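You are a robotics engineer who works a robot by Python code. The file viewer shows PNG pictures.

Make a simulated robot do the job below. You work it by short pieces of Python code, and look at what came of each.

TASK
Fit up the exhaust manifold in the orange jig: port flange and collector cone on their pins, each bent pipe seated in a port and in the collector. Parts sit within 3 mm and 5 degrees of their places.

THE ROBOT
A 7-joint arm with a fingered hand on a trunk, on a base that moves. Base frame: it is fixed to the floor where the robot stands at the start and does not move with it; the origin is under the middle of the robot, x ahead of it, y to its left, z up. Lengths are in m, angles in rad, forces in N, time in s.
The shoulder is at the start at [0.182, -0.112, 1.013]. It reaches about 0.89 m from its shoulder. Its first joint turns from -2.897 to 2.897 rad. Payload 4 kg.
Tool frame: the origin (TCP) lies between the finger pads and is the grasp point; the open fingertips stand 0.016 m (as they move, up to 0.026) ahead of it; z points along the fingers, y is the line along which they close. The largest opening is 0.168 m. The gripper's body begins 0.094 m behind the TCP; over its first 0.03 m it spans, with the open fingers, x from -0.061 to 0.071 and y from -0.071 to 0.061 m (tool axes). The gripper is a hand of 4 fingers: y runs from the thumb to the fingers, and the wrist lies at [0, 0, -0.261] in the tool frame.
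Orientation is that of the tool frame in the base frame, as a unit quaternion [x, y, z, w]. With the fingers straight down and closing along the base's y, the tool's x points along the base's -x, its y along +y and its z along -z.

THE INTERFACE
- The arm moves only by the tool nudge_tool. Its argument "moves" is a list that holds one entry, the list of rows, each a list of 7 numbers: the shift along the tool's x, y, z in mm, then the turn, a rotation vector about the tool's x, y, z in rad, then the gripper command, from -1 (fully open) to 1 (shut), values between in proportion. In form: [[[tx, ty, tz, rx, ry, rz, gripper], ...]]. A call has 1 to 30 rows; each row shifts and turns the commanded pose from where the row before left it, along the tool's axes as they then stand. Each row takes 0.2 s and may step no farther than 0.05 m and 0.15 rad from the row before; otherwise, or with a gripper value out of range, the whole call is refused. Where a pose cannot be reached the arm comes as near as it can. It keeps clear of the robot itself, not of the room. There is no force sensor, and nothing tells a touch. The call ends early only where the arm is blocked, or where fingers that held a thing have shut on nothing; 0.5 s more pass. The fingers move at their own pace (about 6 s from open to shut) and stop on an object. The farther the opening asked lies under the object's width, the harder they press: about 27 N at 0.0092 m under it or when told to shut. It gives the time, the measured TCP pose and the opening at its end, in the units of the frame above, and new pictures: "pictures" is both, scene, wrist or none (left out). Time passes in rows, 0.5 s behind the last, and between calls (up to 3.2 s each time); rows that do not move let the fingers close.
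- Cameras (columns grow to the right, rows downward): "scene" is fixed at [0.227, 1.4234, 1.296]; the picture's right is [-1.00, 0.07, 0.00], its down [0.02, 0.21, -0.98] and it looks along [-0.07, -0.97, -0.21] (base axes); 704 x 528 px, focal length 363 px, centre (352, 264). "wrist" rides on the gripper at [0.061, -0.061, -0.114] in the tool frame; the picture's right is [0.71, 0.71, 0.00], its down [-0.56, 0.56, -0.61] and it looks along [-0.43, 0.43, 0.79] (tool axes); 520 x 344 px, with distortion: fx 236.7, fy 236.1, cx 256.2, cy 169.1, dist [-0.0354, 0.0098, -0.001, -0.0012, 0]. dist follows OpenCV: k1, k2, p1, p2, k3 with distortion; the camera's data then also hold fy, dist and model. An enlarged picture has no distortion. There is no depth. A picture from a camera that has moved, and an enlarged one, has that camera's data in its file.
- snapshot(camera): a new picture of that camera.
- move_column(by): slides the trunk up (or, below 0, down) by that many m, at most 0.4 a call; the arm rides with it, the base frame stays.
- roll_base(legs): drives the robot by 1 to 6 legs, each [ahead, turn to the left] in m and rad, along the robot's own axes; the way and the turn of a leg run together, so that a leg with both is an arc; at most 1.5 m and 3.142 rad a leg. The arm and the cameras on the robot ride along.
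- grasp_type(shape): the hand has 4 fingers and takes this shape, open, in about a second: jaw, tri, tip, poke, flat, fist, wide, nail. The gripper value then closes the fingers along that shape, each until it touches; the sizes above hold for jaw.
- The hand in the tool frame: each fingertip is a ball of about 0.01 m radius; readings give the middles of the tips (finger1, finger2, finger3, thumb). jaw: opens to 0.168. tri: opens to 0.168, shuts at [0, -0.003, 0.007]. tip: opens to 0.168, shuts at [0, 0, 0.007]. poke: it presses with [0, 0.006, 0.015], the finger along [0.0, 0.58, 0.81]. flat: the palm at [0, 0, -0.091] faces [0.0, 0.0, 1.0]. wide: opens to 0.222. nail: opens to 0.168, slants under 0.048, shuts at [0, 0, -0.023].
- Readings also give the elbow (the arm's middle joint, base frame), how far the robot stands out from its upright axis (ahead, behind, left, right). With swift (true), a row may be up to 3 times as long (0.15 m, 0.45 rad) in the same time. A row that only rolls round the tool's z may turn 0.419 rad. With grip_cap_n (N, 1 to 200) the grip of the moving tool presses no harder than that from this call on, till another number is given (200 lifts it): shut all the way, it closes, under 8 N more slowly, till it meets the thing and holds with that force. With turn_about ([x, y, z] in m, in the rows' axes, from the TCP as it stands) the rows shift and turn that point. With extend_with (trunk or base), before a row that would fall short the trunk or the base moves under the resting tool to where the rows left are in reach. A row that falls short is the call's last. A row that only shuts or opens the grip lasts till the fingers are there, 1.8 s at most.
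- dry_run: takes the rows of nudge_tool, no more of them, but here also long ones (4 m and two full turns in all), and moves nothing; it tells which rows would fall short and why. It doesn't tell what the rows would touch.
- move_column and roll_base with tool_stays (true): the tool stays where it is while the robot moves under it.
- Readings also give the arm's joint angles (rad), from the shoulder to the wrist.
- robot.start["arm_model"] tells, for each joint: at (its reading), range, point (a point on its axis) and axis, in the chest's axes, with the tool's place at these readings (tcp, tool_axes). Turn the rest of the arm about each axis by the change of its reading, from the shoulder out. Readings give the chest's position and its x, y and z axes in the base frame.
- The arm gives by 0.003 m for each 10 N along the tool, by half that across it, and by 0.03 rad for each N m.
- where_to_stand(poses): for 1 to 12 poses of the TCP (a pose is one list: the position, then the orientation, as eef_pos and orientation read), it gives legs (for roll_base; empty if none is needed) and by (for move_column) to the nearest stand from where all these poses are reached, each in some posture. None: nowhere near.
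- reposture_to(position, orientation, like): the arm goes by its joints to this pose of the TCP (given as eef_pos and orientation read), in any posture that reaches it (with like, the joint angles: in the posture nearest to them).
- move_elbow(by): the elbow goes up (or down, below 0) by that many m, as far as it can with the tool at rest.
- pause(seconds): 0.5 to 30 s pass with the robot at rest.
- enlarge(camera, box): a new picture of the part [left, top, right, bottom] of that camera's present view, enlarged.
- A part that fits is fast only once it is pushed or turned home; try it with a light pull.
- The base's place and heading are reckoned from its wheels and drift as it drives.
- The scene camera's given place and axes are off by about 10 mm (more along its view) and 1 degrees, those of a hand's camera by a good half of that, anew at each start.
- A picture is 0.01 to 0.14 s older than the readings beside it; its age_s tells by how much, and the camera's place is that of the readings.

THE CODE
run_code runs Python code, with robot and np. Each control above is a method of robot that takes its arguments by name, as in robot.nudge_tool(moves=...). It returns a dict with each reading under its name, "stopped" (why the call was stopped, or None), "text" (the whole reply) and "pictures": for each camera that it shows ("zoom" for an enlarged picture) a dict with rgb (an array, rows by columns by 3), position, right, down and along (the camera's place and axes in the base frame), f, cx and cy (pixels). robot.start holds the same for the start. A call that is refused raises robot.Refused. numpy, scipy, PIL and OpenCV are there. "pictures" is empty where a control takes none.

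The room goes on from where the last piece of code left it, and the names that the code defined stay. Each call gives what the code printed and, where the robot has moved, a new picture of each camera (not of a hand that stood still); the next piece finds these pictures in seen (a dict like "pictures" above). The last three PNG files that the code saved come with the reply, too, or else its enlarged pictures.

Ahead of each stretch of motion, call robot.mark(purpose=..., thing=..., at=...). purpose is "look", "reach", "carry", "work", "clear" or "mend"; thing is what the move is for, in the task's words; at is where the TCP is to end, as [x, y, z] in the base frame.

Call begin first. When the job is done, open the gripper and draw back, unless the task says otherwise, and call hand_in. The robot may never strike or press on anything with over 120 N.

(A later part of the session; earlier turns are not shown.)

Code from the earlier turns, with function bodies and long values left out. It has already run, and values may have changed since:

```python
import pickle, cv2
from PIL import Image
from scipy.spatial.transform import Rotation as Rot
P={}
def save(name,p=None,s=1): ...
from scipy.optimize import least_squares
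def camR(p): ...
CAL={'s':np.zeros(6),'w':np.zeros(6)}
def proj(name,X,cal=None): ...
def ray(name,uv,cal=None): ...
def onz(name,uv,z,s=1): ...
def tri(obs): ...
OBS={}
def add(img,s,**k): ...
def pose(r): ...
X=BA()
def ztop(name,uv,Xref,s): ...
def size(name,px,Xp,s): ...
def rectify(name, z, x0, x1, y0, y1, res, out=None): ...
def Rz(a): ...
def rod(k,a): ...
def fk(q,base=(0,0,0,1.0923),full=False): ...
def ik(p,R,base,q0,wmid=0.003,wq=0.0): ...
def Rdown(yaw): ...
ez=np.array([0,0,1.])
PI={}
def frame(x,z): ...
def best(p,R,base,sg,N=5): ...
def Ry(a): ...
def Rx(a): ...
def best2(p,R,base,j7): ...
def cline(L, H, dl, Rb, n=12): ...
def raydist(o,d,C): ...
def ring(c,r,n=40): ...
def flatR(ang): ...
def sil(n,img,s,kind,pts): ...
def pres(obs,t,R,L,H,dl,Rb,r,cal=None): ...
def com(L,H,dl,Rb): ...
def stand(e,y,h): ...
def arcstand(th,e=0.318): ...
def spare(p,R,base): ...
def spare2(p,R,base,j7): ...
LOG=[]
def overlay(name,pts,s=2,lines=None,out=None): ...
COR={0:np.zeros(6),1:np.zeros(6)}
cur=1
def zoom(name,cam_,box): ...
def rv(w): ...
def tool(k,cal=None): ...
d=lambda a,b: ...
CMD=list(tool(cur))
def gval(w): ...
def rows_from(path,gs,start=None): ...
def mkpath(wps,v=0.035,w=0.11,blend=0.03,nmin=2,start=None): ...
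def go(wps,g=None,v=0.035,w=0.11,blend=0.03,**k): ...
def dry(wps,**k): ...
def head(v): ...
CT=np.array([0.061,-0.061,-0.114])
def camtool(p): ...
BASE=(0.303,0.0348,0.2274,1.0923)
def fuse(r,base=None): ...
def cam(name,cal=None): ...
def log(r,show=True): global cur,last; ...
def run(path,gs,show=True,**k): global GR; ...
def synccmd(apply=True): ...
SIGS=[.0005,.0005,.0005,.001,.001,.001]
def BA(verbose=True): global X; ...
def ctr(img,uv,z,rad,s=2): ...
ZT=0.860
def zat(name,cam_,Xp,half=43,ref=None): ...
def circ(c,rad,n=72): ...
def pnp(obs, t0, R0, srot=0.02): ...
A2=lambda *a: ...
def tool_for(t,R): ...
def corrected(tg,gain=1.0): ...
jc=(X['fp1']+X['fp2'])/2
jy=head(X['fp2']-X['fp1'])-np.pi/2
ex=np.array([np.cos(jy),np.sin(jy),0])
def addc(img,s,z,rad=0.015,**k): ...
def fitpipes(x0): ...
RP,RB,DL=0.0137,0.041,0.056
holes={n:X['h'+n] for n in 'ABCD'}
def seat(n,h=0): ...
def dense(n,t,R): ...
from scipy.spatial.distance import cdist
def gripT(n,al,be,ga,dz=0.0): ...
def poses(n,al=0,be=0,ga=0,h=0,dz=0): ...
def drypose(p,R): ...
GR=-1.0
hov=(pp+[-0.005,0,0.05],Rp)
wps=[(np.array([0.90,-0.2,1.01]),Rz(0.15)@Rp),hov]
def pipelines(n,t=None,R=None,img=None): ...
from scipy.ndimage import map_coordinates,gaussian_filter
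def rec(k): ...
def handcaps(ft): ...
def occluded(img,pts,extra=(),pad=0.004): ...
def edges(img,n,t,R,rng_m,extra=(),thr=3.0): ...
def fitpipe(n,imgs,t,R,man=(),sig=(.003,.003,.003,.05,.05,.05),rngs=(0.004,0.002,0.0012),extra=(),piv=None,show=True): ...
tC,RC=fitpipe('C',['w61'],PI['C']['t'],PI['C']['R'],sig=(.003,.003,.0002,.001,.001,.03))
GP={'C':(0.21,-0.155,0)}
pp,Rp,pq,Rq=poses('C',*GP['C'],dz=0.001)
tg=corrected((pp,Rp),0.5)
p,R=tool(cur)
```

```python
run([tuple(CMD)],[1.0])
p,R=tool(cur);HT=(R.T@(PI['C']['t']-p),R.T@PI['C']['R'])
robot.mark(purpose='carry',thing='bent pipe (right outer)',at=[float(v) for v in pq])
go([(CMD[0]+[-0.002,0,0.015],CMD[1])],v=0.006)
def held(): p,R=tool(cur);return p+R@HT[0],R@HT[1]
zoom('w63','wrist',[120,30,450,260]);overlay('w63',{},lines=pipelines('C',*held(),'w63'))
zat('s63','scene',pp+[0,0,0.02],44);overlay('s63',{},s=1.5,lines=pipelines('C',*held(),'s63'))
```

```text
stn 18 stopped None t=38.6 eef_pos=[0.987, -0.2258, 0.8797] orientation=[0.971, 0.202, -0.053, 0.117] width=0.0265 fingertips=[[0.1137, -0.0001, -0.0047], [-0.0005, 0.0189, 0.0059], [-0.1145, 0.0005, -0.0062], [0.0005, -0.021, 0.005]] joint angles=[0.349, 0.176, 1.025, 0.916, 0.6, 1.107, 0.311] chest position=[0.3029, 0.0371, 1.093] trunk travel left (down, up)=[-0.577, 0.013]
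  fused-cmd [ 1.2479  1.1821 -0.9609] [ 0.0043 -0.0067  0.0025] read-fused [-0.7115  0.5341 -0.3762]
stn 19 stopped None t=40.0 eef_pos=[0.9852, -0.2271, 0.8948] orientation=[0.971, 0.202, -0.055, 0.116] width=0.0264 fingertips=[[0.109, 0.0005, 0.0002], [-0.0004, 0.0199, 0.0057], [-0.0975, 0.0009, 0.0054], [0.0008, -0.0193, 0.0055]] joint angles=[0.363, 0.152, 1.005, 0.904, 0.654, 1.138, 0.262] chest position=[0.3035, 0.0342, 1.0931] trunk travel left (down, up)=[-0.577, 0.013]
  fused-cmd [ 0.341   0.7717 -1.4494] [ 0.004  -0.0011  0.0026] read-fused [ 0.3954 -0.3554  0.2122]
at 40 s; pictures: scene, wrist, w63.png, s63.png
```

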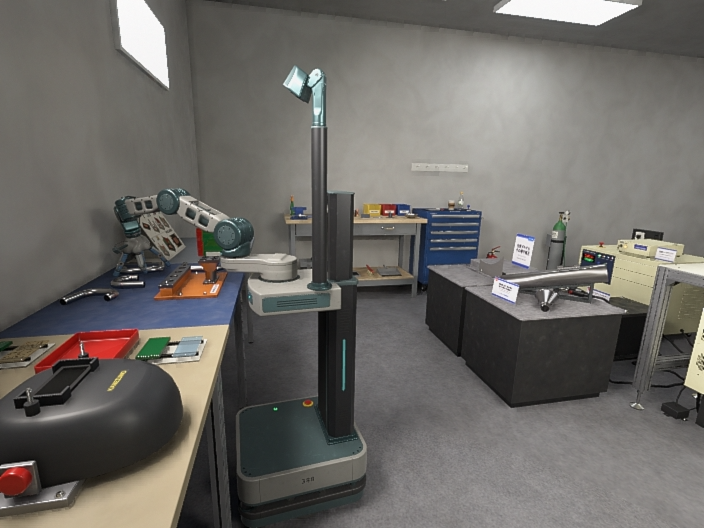

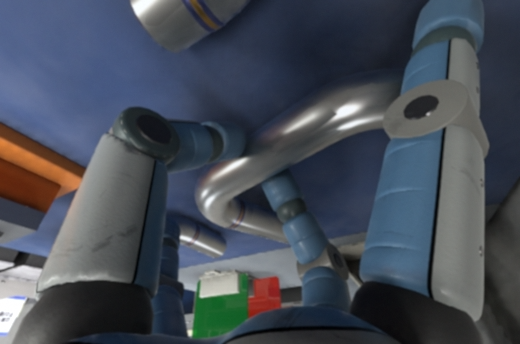

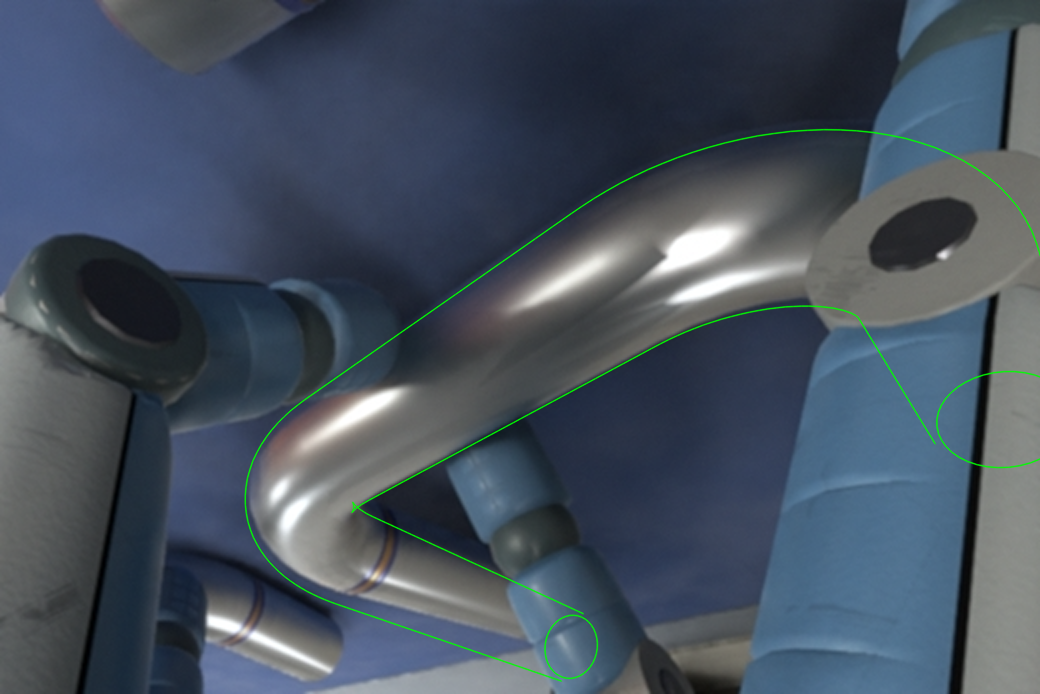

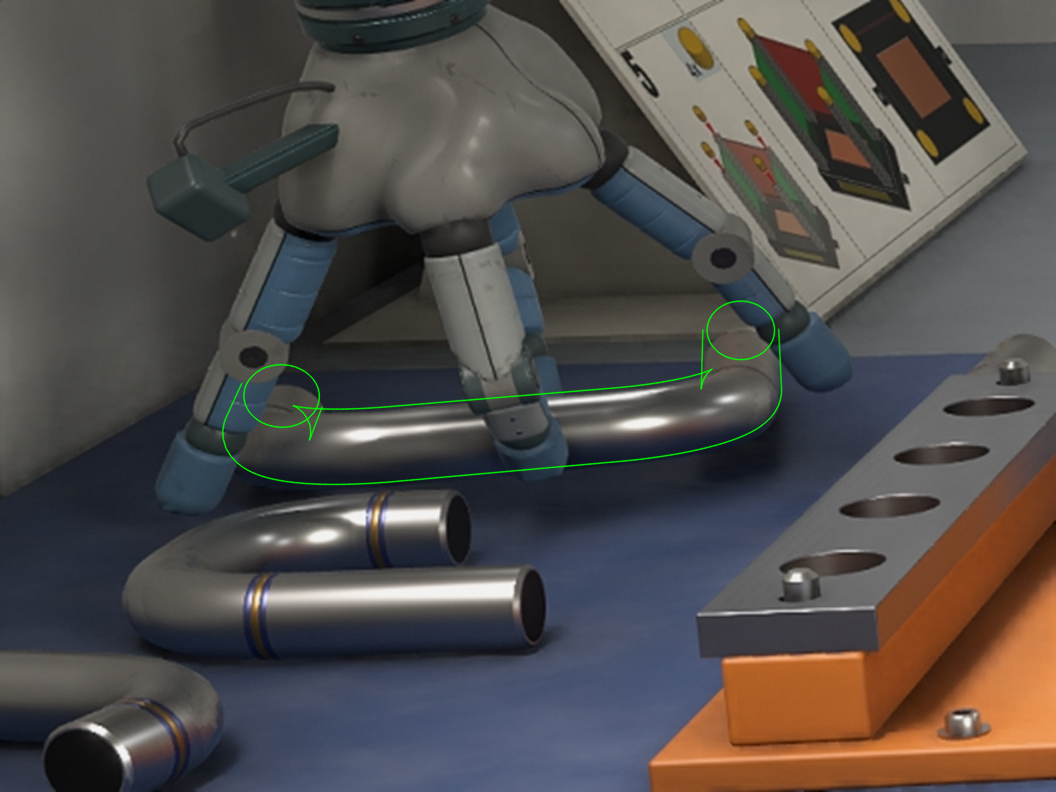

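```python
log(robot.pause(seconds=0.5))
zoom('w64','wrist',[120,30,450,260]);zat('s64','scene',pp+[0,0,0.02],44)
t_,R_=held();R_=R_@Rx(0.07)
t_,R_=fitpipe('C',['w64','s64'],t_,R_)
p,R=tool(cur);print('ends',t_+R_@[0,.157,0],t_+R_@[.1556,.101,0],'corners',t_,t_+R_@[.1556,0,0],'in hand',R.T@(t_+R_[:,0]*.066-p),Rot.from_matrix(R.T@R_).as_rotvec())
```

```text
stn 20 stopped None t=40.5 eef_pos=[0.9852, -0.2272, 0.8947] orientation=[0.971, 0.202, -0.055, 0.117] width=0.0264 fingertips=[[0.109, 0.0005, 0.0002], [-0.0004, 0.0199, 0.0057], [-0.0975, 0.0009, 0.0054], [0.0008, -0.0193, 0.0055]] joint angles=[0.363, 0.152, 1.005, 0.902, 0.656, 1.138, 0.262] chest position=[0.3035, 0.0341, 1.0931] trunk travel left (down, up)=[-0.577, 0.013]
fit C [ 0.0015  0.0012  0.002  -0.0033 -0.0114  0.0051] sd [0.0004 0.0003 0.0001 0.0017 0.0015 0.0036] n 196 med 0.29538668566979254 {'r1': 4, 'r2': 12}
ends [ 0.9823 -0.4006  0.8772] [ 1.1055 -0.2904  0.8784] corners [ 0.9236 -0.2554  0.8876] [ 1.0678 -0.1969  0.8851] in hand [-0.0003  0.0013  0.0091] [0.2759 0.1376 0.018 ]
at 41 s; pictures: scene, wrist, w64.png, s64.png
```

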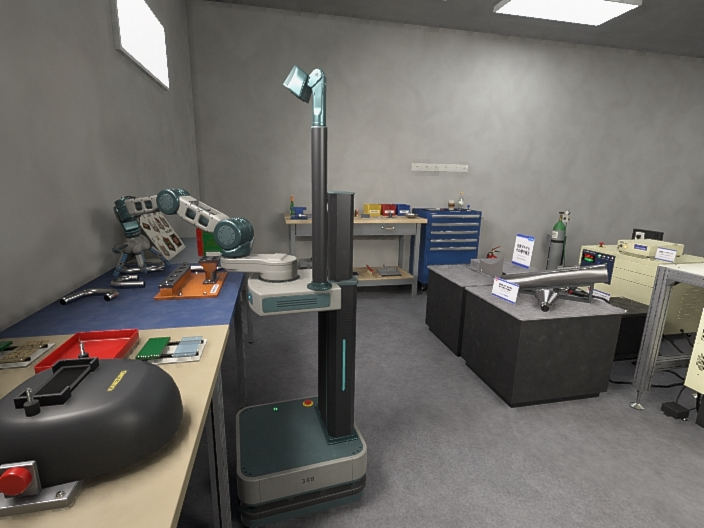

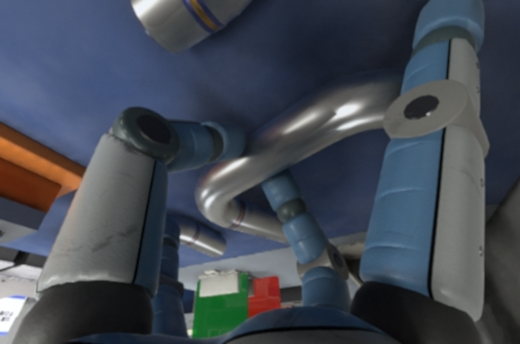

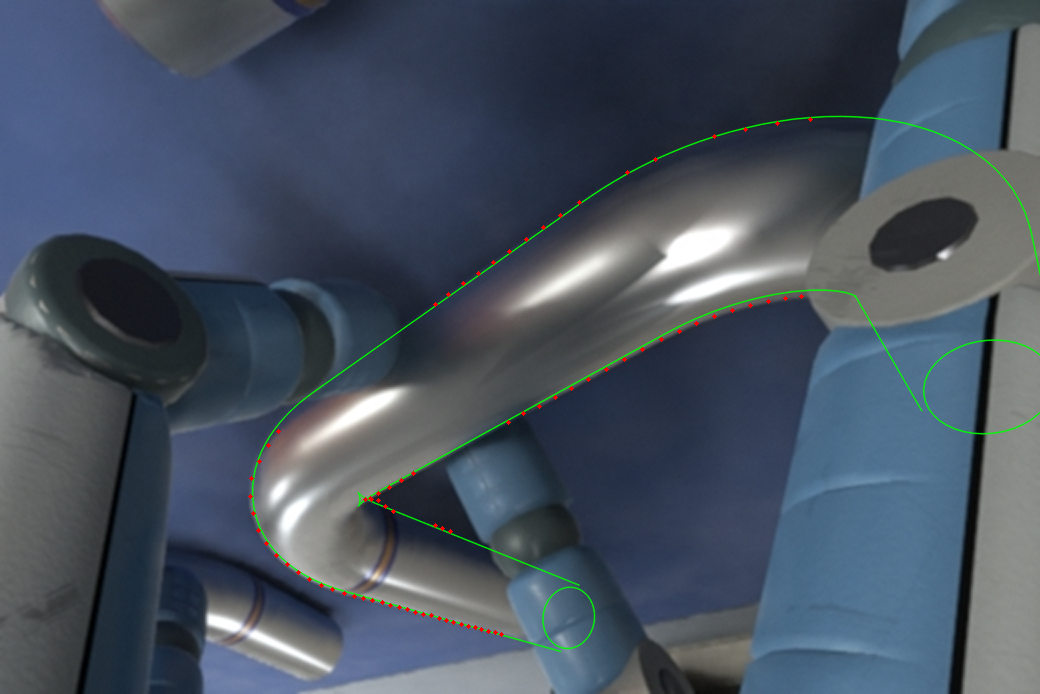

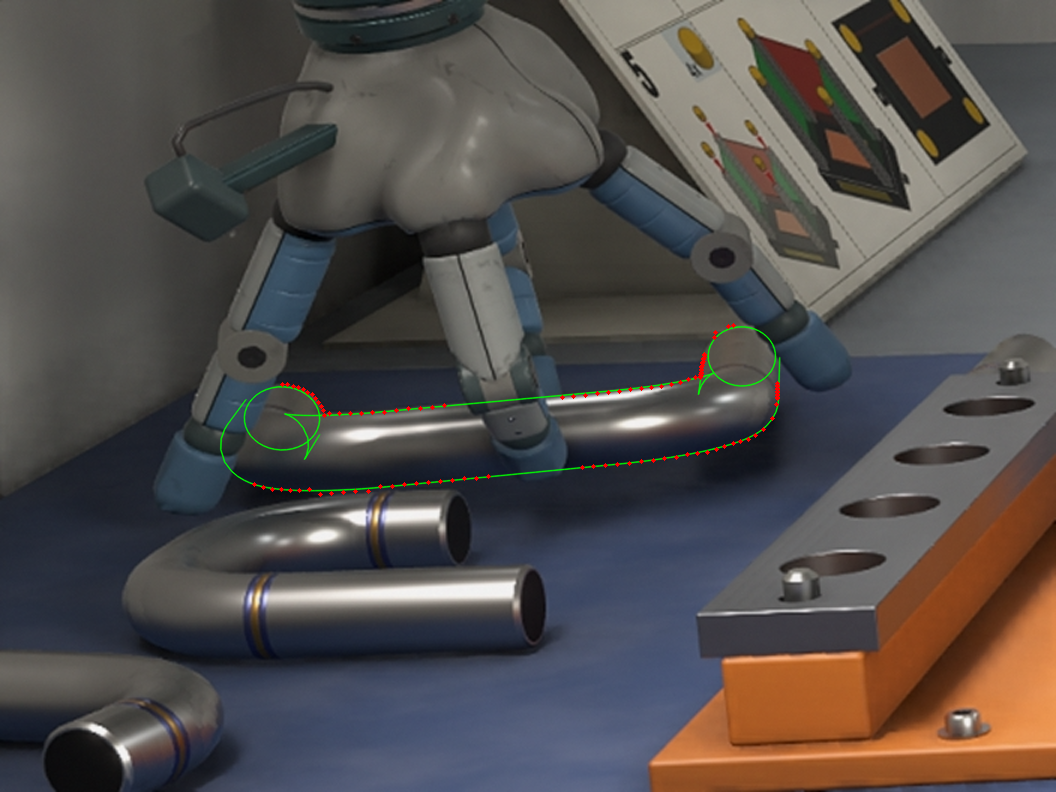

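```python
HT0=HT;HT=(R.T@(t_-p),R.T@R_)
placed=[];ontable=['A','B','D']
def boxd(Pn,c,half,yaw):
    q=abs((Pn-c)@Rz(yaw))-half;return np.linalg.norm(np.maximum(q,0),axis=1)+np.minimum(q.max(1),0)
hc=np.mean(list(holes.values()),0)
def envd(Pn,rad):
    D={'table':Pn[:,2]-ZT,'wall':1.145-Pn@ex,'flange':boxd(Pn,np.r_[jc[:2],0.892],[.025,.157,.0215],jy),'cone':boxd(Pn,hc-[0,0,.05],[.04,.04,.05],jy),
       'plate':boxd(Pn,np.r_[((X['jA']+X['jC'])/2)[:2],0.865],[.107,.169,.006],jy),'pins':cdist(Pn,[X['fp1']-[0,0,.004],X['fp2']-[0,0,.004]]).min(1)-.005,
       'right':boxd(Pn,np.array([0.92,-0.72,1.0]),[.3,.2,.14],jy)}
    for n in placed: D['set'+n]=cdist(Pn,dense(n,*seat(n))[::2]).min(1)-RP
    for n in ontable: D[n]=cdist(Pn,dense(n,PI[n]['t'],PI[n]['R'])[::2]).min(1)-RP
    return min(((round(float((v-rad).min()),4),k) for k,v in D.items()))
def handpts(p,R,ft=None):
    S=[np.r_[p+R@(a+(b-a)*s),r_ if (s<1 or r_>0.012) else 0.0095] for a,b,r_ in handcaps(last['fingertips'] if ft is None else ft) for s in np.linspace(0,1,6)]+[np.r_[p+R@(CT+[.004,-.004,-.008]),0.02]]
    S=np.array(S);return S[:,:3],S[:,3]
def pipepts(n,t,R):
    q=PI[n];C=dense(n,t,R)[10:-10:3];E=np.r_[ring([0,q['H'],0],RP,12),ring([q['L'],q['H']-DL,0],RP,12)]@R.T+t
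    return np.r_[C,E],np.r_[np.full(len(C),RP),np.zeros(len(E))]
def check(path,n=None,ft=None,doik=True):
    q=np.array(last['joint angles'])
    for i,(p,R) in enumerate(path):
        e=m=0
        if doik: q,e,m=ik(p,R,BASE,q,wmid=0.002,wq=0.002)
        print(i,p.round(3),q.round(2),round(e,3),'hand',envd(*handpts(p,R,ft)),'pipe',envd(*pipepts(n,p+R@HT[0],R@HT[1])) if n else '')
def drypath(path): print(len(path),robot.dry_run(moves=[rows_from(path,[GR]*len(path))])['text'])
def viaq(q0,q1,pos,N=12):
    # orientation from joint interpolation, positions from a list of (fraction, point)
    fr=[a for a,b in pos];PP=np.array([b for a,b in pos])
    return [(np.array([np.interp(s,fr,PP[:,i]) for i in range(3)]),Rot.from_matrix(fk(q0+(q1-q0)*s,BASE)[1]).as_matrix()) for s in np.linspace(0,1,N+1)[1:-1]]
Hd=HT;HT=(Hd[0],Hd[1]@Rx(-0.03))
hov=tool_for(*seat('C',0.03))
q0=np.array(last['joint angles']);q1,e,m=ik(*hov,BASE,np.array([-1.1,1.4,.7,2,1.3,0,-2]));print(q1,e,m)
wps=[(CMD[0]+[-0.012,0.003,0.045],CMD[1])]+viaq(q0,q1,[(0,CMD[0]+[-0.015,0.004,0.055]),(0.25,np.array([0.91,-0.19,1.04])),(0.55,np.array([0.83,-0.155,1.11])),(0.85,hov[0]+[0.02,0,0.035]),(1,hov[0]+[0,0,0.015])])+[(hov[0]+[0,0,0.015],hov[1]),hov]
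path=mkpath(wps,v=0.03,w=0.125,blend=0.03);check(path,'C');drypath(path)
```

```text
[-0.8863  1.1539  0.4994  1.9664  1.4079  0.1932 -2.2276] 5.79294558245333e-05 0.05819369081550407
0 [ 0.981 -0.227  0.909] [0.38 0.13 0.97 0.91 0.7  1.16 0.23] 0.0 hand (0.0223, 'table') pipe (0.0216, 'table')
1 [ 0.973 -0.224  0.934] [0.39 0.1  0.91 0.94 0.76 1.19 0.17] 0.0 hand (0.0476, 'table') pipe (0.0469, 'table')
2 [ 0.961 -0.218  0.96 ] [0.4  0.05 0.84 0.99 0.87 1.18 0.01] 0.0 hand (0.0601, 'B') pipe (0.0654, 'B')
3 [ 0.948 -0.211  0.983] [ 0.39  0.03  0.76  1.07  0.96  1.16 -0.16] 0.0 hand (0.063, 'B') pipe (0.0738, 'B')
4 [ 0.935 -0.204  1.002] [ 0.37  0.02  0.71  1.11  1.07  1.13 -0.34] 0.0 hand (0.072, 'B') pipe (0.0823, 'B')
5 [ 0.924 -0.198  1.02 ] [ 0.32  0.03  0.67  1.13  1.18  1.11 -0.53] 0.0 hand (0.0849, 'B') pipe (0.091, 'B')
6 [ 0.912 -0.191  1.036] [ 0.27  0.06  0.62  1.17  1.25  1.07 -0.7 ] 0.0 hand (0.0978, 'B') pipe (0.0993, 'B')
7 [ 0.9   -0.185  1.049] [ 0.21  0.11  0.59  1.21  1.31  1.03 -0.85] 0.0 hand (0.11, 'B') pipe (0.1041, 'B')
8 [ 0.887 -0.18   1.06 ] [ 0.14  0.17  0.54  1.27  1.33  0.99 -0.96] 0.0 hand (0.1146, 'B') pipe (0.1043, 'B')
9 [ 0.875 -0.175  1.071] [ 0.07  0.23  0.5   1.31  1.36  0.95 -1.09] 0.0 hand (0.1172, 'B') pipe (0.1046, 'B')
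10 [ 0.863 -0.169  1.081] [-0.    0.29  0.47  1.36  1.38  0.9  -1.21] 0.0 hand (0.1094, 'flange') pipe (0.1073, 'B')
11 [ 0.851 -0.164  1.092] [-0.08  0.36  0.45  1.39  1.41  0.86 -1.33] 0.0 hand (0.1051, 'flange') pipe (0.1139, 'B')
12 [ 0.839 -0.16   1.101] [-0.16  0.44  0.43  1.43  1.42  0.81 -1.44] 0.0 hand (0.1061, 'flange') pipe (0.1142, 'flange')
13 [ 0.828 -0.156  1.108] [-0.23  0.52  0.41  1.46  1.43  0.76 -1.54] 0.0 hand (0.1109, 'cone') pipe (0.1072, 'flange')
14 [ 0.817 -0.153  1.112] [-0.31  0.59  0.39  1.51  1.42  0.71 -1.63] 0.0 hand (0.0954, 'cone') pipe (0.0951, 'flange')
15 [ 0.806 -0.151  1.115] [-0.38  0.66  0.38  1.56  1.41  0.66 -1.71] 0.0 hand (0.0833, 'cone') pipe (0.0798, 'flange')
16 [ 0.795 -0.149  1.117] [-0.45  0.73  0.37  1.61  1.41  0.61 -1.79] 0.0 hand (0.0772, 'cone') pipe (0.0717, 'flange')
17 [ 0.785 -0.147  1.119] [-0.51  0.79  0.36  1.66  1.4   0.56 -1.86] 0.0 hand (0.0784, 'cone') pipe (0.0707, 'flange')
18 [ 0.774 -0.145  1.121] [-0.57  0.85  0.35  1.72  1.4   0.51 -1.93] 0.0 hand (0.0857, 'cone') pipe (0.0564, 'cone')
19 [ 0.764 -0.143  1.122] [-0.63  0.9   0.35  1.77  1.4   0.46 -2.01] 0.0 hand (0.0947, 'cone') pipe (0.0367, 'cone')
20 [ 0.756 -0.142  1.122] [-0.68  0.95  0.35  1.82  1.4   0.41 -2.07] 0.0 hand (0.1025, 'cone') pipe (0.0214, 'cone')
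21 [ 0.749 -0.142  1.119] [-0.72  0.99  0.37  1.87  1.41  0.36 -2.12] 0.0 hand (0.1088, 'cone') pipe (0.0218, 'cone')
22 [ 0.743 -0.141  1.114] [-0.76  1.02  0.39  1.91  1.41  0.3  -2.17] 0.0 hand (0.1074, 'cone') pipe (0.0239, 'cone')
23 [ 0.738 -0.141  1.109] [-0.8   1.06  0.42  1.96  1.42  0.25 -2.22] 0.0 hand (0.094, 'cone') pipe (0.0271, 'cone')
24 [ 0.734 -0.141  1.101] [-0.83  1.09  0.45  2.    1.42  0.21 -2.24] 0.0 hand (0.0803, 'cone') pipe (0.0272, 'flange')
25 [ 0.733 -0.141  1.09 ] [-0.85  1.11  0.48  2.    1.41  0.2  -2.21] 0.0 hand (0.0701, 'cone') pipe (0.0161, 'flange')
26 every row is in reach
fingertips at the last pose, as now bent (base frame): [[0.625, -0.132, 1.09], [0.733, -0.143, 1.069], [0.829, -0.155, 1.088], [0.732, -0.151, 1.108]]
at 41 s; pictures: scene, wrist
```

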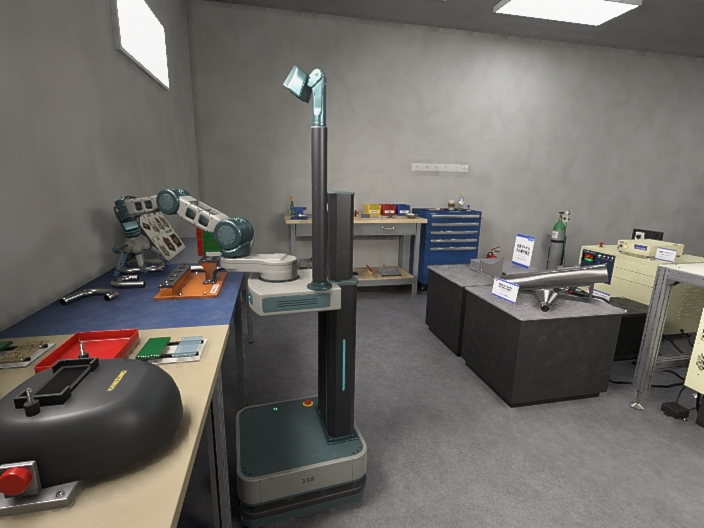

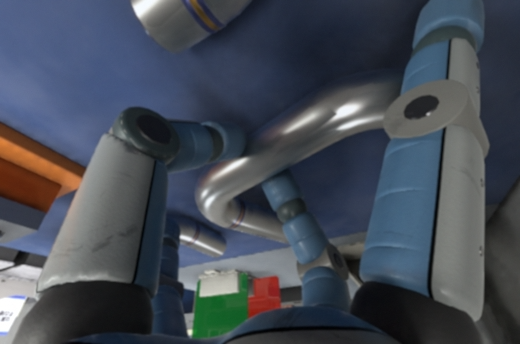

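```python
run(path,[GR]*len(path))
zoom('w65','wrist',[120,30,450,300]);overlay('w65',X,lines=pipelines('C',*held(),'w65'))
zat('s65','scene',np.array([0.72,-0.14,1.0]),44);overlay('s65',{},s=1.5,lines=pipelines('C',*held(),'s65'))
```

```text
stn 21 stopped None t=46.4 eef_pos=[0.7328, -0.1412, 1.0888] orientation=[0.037, 0.787, -0.615, -0.027] width=0.0264 fingertips=[[0.109, 0.0005, 0.0002], [0.0004, 0.0189, 0.006], [-0.0975, 0.0009, 0.0054], [-0.0009, -0.021, 0.005]] joint angles=[-0.485, 0.606, 0.347, 2.283, 1.445, 0.29, -2.035] chest position=[0.3033, 0.0344, 1.0933] trunk travel left (down, up)=[-0.577, 0.013]
  fused-cmd [-0.4759  0.3804 -1.6276] [-0.0007 -0.007  -0.0008] read-fused [-0.1054 -0.233   0.6728]
at 46 s; pictures: scene, wrist, w65.png, s65.png
```

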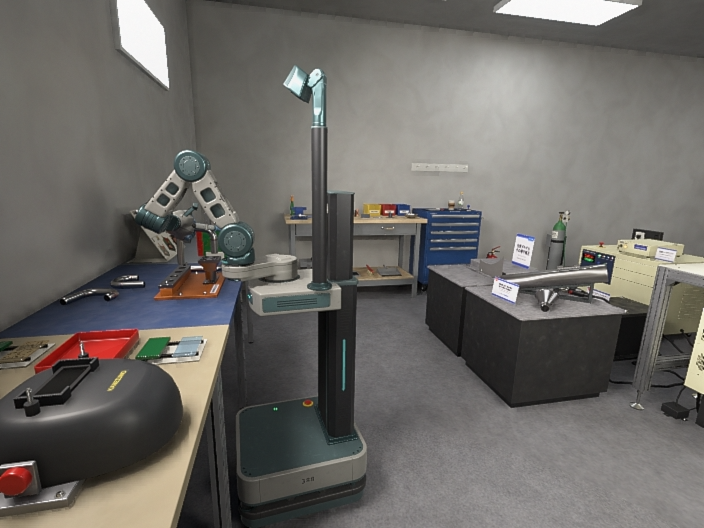

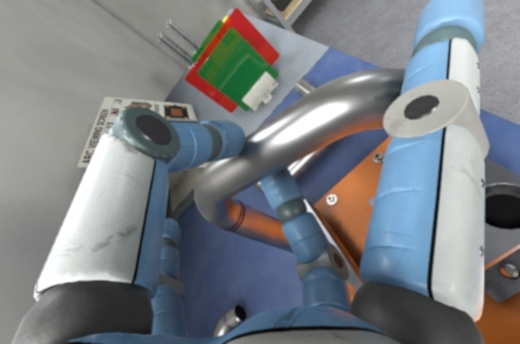

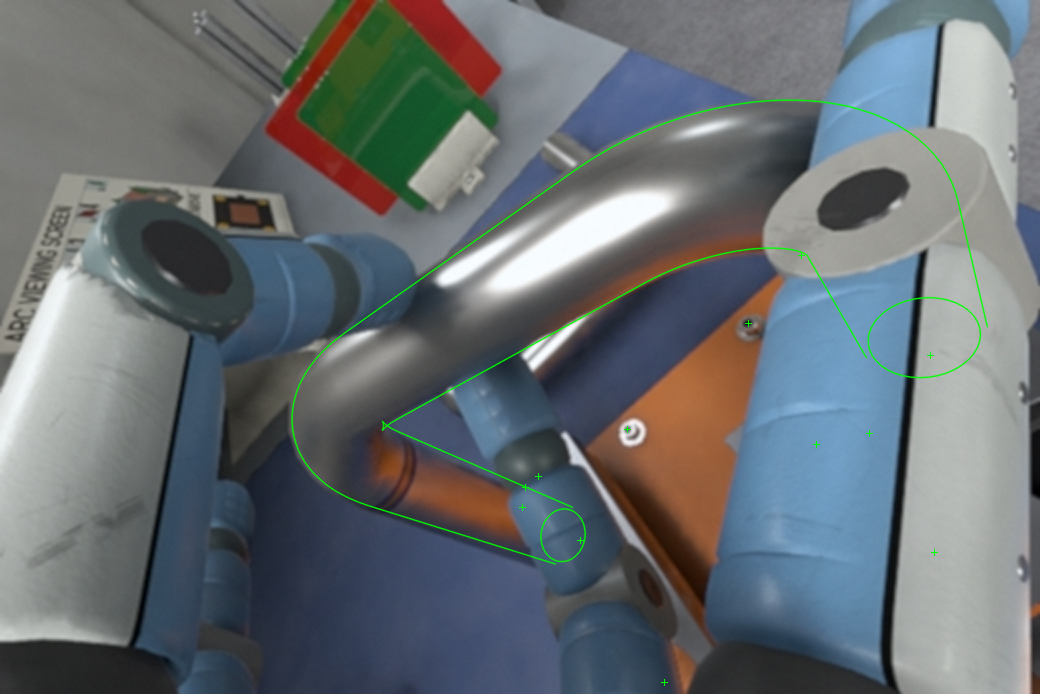

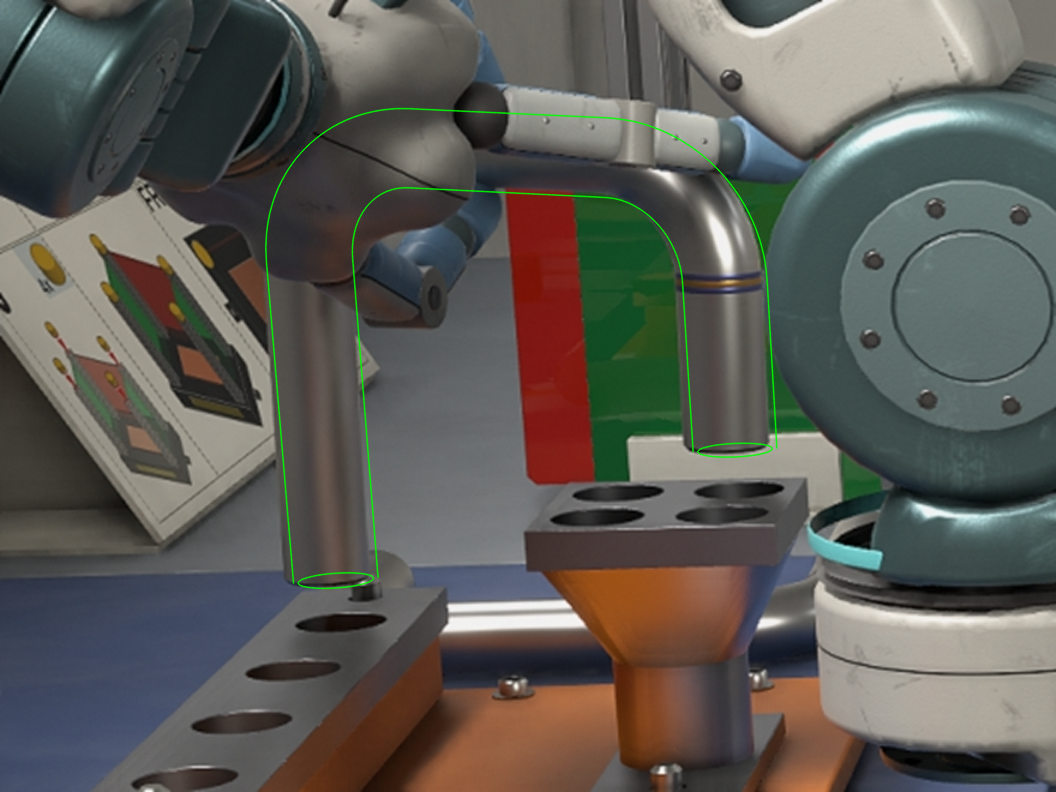

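```python
zoom('w66','wrist',[185,140,345,260]);zoom('w67','wrist',[310,135,400,215]);zoom('w68','wrist',[430,170,520,290])
overlay('w66',X);overlay('w67',X);overlay('w68',X,lines=[circ(X['hD'],.015)])
print(proj('w67',X['sc1'])*2,proj('w67',X['sc2'])*2,proj('w68',X['cp2'])*2)
```

```text
[711.3081 182.9305] [299.6963 547.345 ] [969.2566 583.9668]
at 46 s; pictures: w66.png, w67.png, w68.png
```

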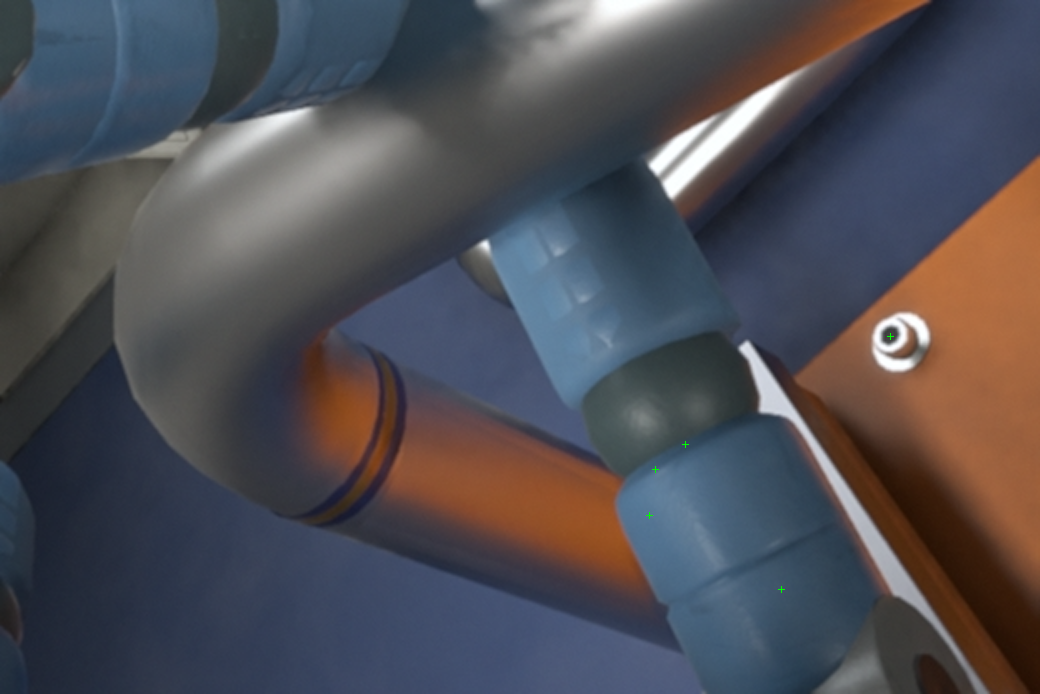

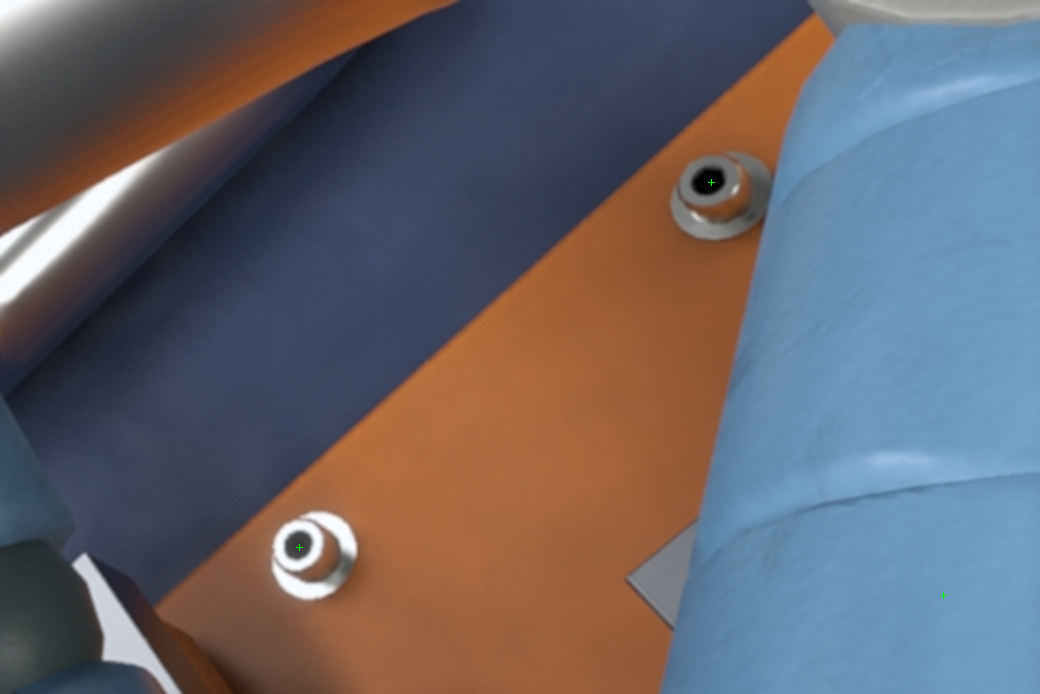

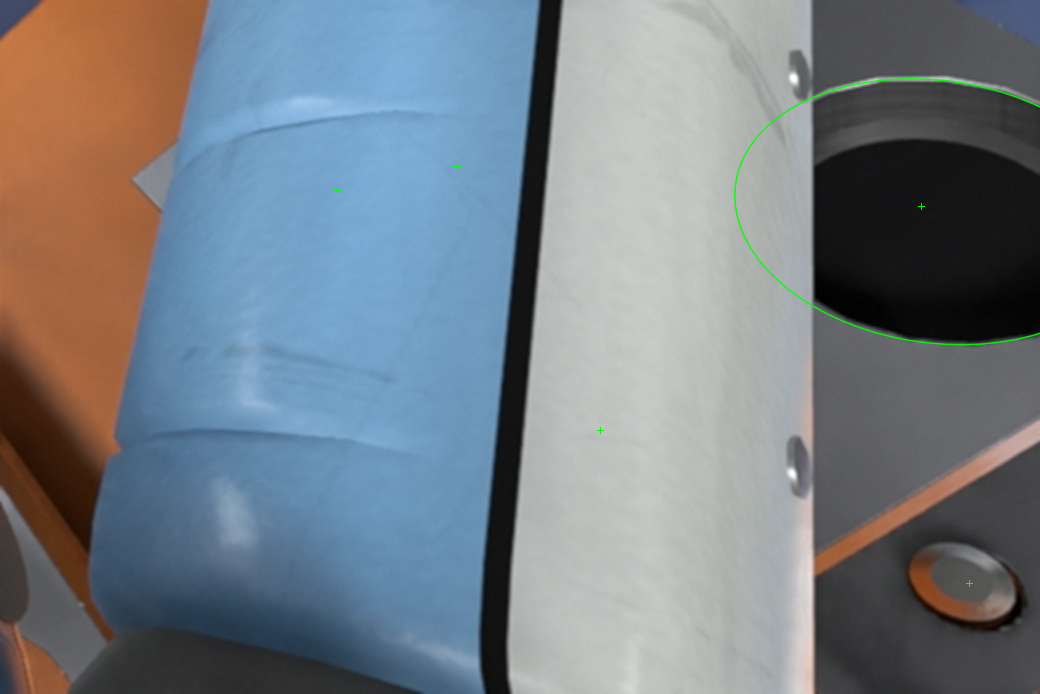

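```python
add('w67',2,sc1=(708.5,181),sc2=(298.5,545.5));add('w68',2,cp2=(964,576))
def fixstn(k=None):
    k=cur if k is None else k
    o=[(i,X[n],uv) for n in OBS for i,uv in OBS[n].items() if i[0]=='w' and P[i]['stn']==k]
    def f(x):
        cal={**CAL,**COR,k:x};return np.concatenate([x/SIGS]+[(proj(i,Xp,cal)-uv)/(P[i]['f']*0.0012) for i,Xp,uv in o])
    s=least_squares(f,np.zeros(6),x_scale=0.001);COR[k]=s.x;print('stn fix',s.x,s.fun[6:])
fixstn()
def M(img,kind,*pts): return [(img,kind,np.array(p,float)/(2 if img[0]=='w' else 1.5)) for p in pts]
man=M('w66','w1',(386,375),(389,420),(372,472),(335,511))+M('w66','s',(113,310),(135,398),(200,474),(400,556),(550,612),(660,646),(450,392),(560,441),(400,285),(470,246),(700,122),(800,68))+M('s65','w2',(720,285))
t_,R_=fitpipe('C',['w65','w66','s65'],*held(),man=man,rngs=(0.002,0.001))
def report(n,t,R):
    q=PI[n];ts,Rs=seat(n)
    print('long end off',((t+R@[0,q['H'],0])-(ts+Rs@[0,q['H'],0]))*1000,'short end off',((t+R@[q['L'],q['H']-DL,0])-(ts+Rs@[q['L'],q['H']-DL,0]))*1000,'rot(pipe axes)',Rot.from_matrix(Rs.T@R).as_rotvec())
report('C',t_,R_)
p,R=tool(cur);print('in hand',R.T@(t_+R_[:,0]*.066-p),Rot.from_matrix(R.T@R_).as_rotvec())
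```

```text
stn fix [ 0.0001  0.0007  0.0002  0.0004 -0.0001 -0.0006] [-0.0008 -0.5293 -0.1576 -0.6683  0.0866  1.0932]
fit C [ 0.0001 -0.0011 -0.0007 -0.0326  0.0077 -0.0008] sd [0.0002 0.0001 0.0001 0.0018 0.0016 0.0014] n 339 med 0.18079194165716328 {'r1': 16, 'r2': 16}
long end off [ 1.6734  6.1459 30.1333] short end off [ 1.2316  5.7622 29.1695] rot(pipe axes) [-0.0339  0.009   0.0061]
in hand [-0.0003  0.0004  0.0082] [0.2134 0.1446 0.0224]
at 46 s; pictures: w65.png, w66.png, s65.png
```

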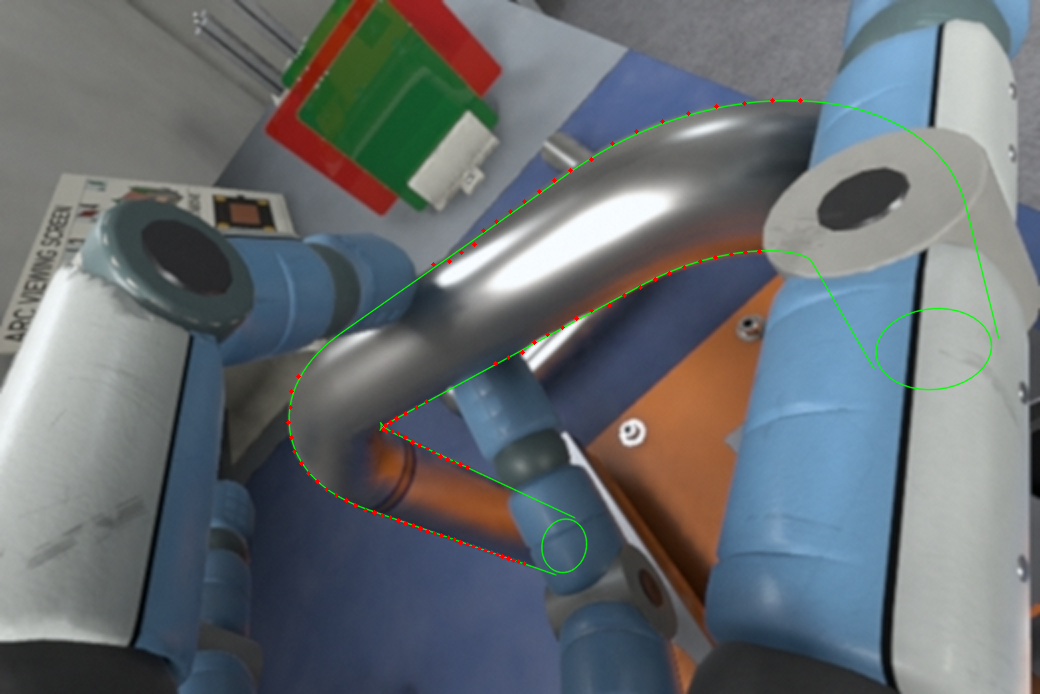

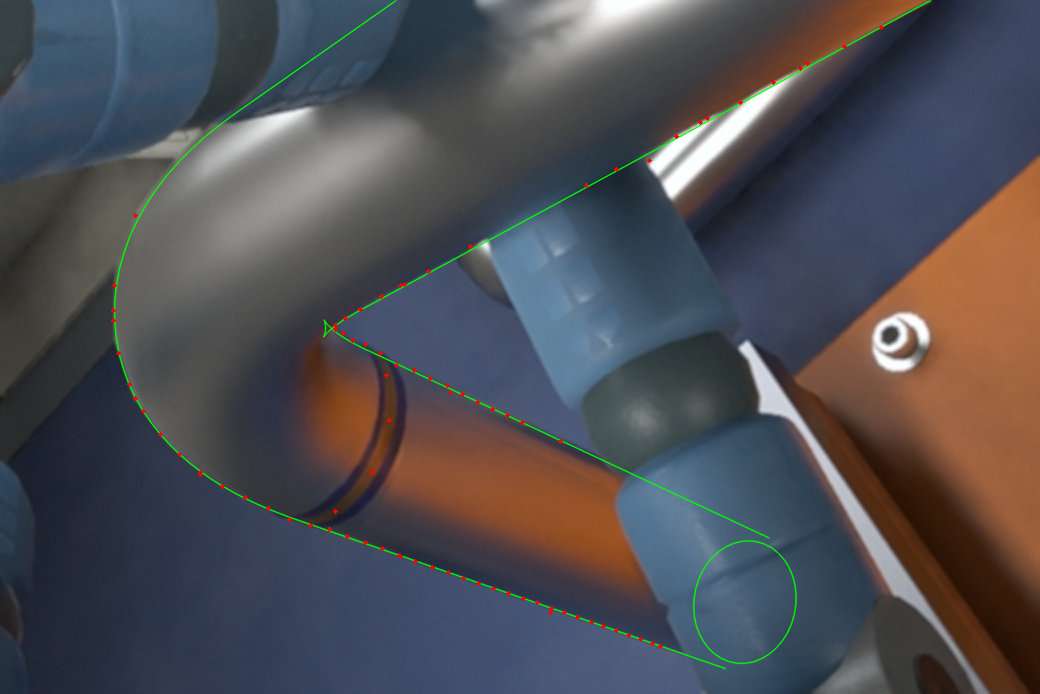

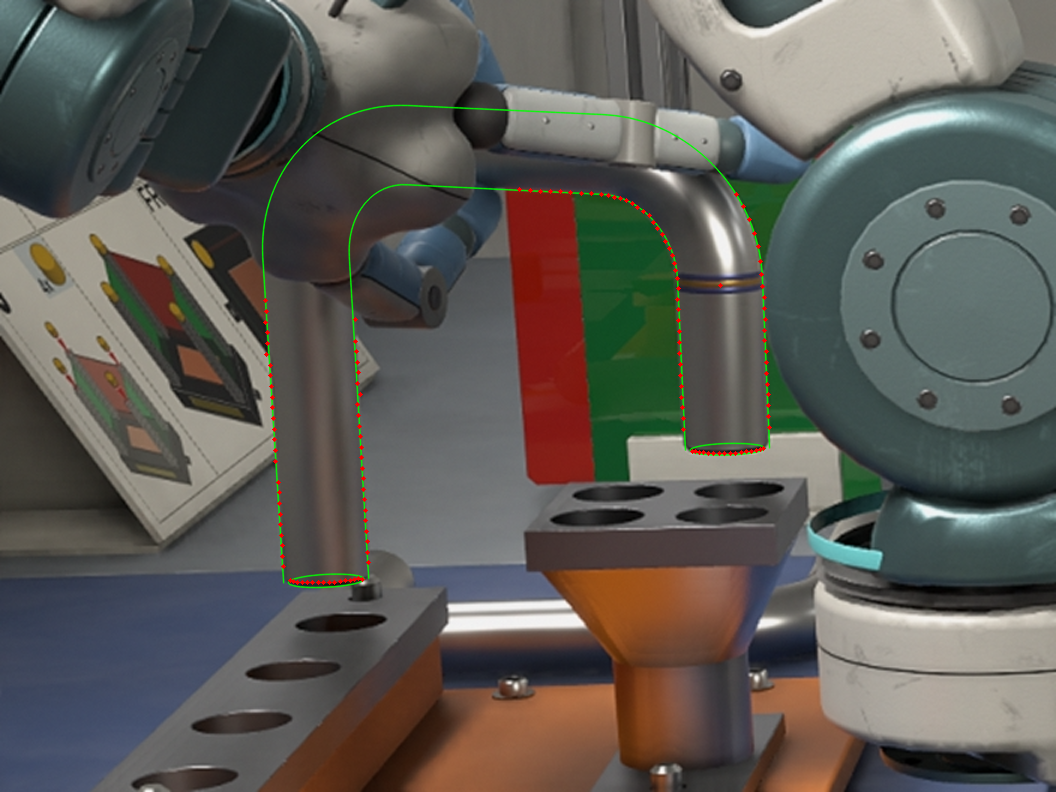

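```python
HT=(R.T@(t_-p),R.T@R_)
tg=corrected(tool_for(*seat('C',0.0175)),0.6)
dry([tg,corrected(tool_for(*seat('C',-0.001)),0.6)],v=0.006,w=0.02)
go([tg],v=0.007,w=0.02)
report('C',*held())
zoom('w70','wrist',[150,50,420,270]);zat('s70','scene',np.array([0.72,-0.14,0.99]),36);zoom('w71','wrist',[310,135,400,215])
overlay('w71',X);print(proj('w71',X['sc1'])*2,proj('w71',X['sc2'])*2)
t_,R_=fitpipe('C',['w70','s70'],*held(),rngs=(0.0015,0.001),sig=(.001,.001,.001,.005,.005,.005));report('C',t_,R_)
```

```text
7 every row is in reach
fingertips at the last pose, as now bent (base frame): [[0.625, -0.134, 1.059], [0.733, -0.145, 1.038], [0.83, -0.156, 1.056], [0.733, -0.152, 1.078]]
stn 22 stopped None t=47.4 eef_pos=[0.7321, -0.1428, 1.0774] orientation=[0.029, 0.779, -0.625, -0.031] width=0.0264 fingertips=[[0.109, 0.0005, 0.0002], [0.0004, 0.0189, 0.006], [-0.0975, 0.0009, 0.0054], [-0.0009, -0.021, 0.005]] joint angles=[-0.485, 0.607, 0.41, 2.306, 1.447, 0.262, -1.972] chest position=[0.3032, 0.0344, 1.0933] trunk travel left (down, up)=[-0.577, 0.013]
  fused-cmd [-0.9062 -0.5031 -0.3529] [ 0.0034  0.0011 -0.0012] read-fused [-0.5209  0.3272  0.9744]
long end off [-1.5101 -0.6107 17.5907] short end off [-1.1995 -0.7712 18.5237] rot(pipe axes) [-0.0023  0.0003 -0.006 ]
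[703.5491 209.1438] [272.4506 575.4322]
fit C [-0.0021  0.0004  0.001  -0.006   0.0028  0.0003] sd [0.0002 0.0001 0.0002 0.0028 0.0019 0.0015] n 230 med 0.20153512315607483 {'r1': 16, 'r2': 16}
long end off [ 0.4851 -1.289  17.2461] short end off [ 0.8044 -1.344  18.1367] rot(pipe axes) [-0.0083  0.0031 -0.0057]
at 47 s; pictures: scene, wrist, w71.png, w70.png, s70.png
```

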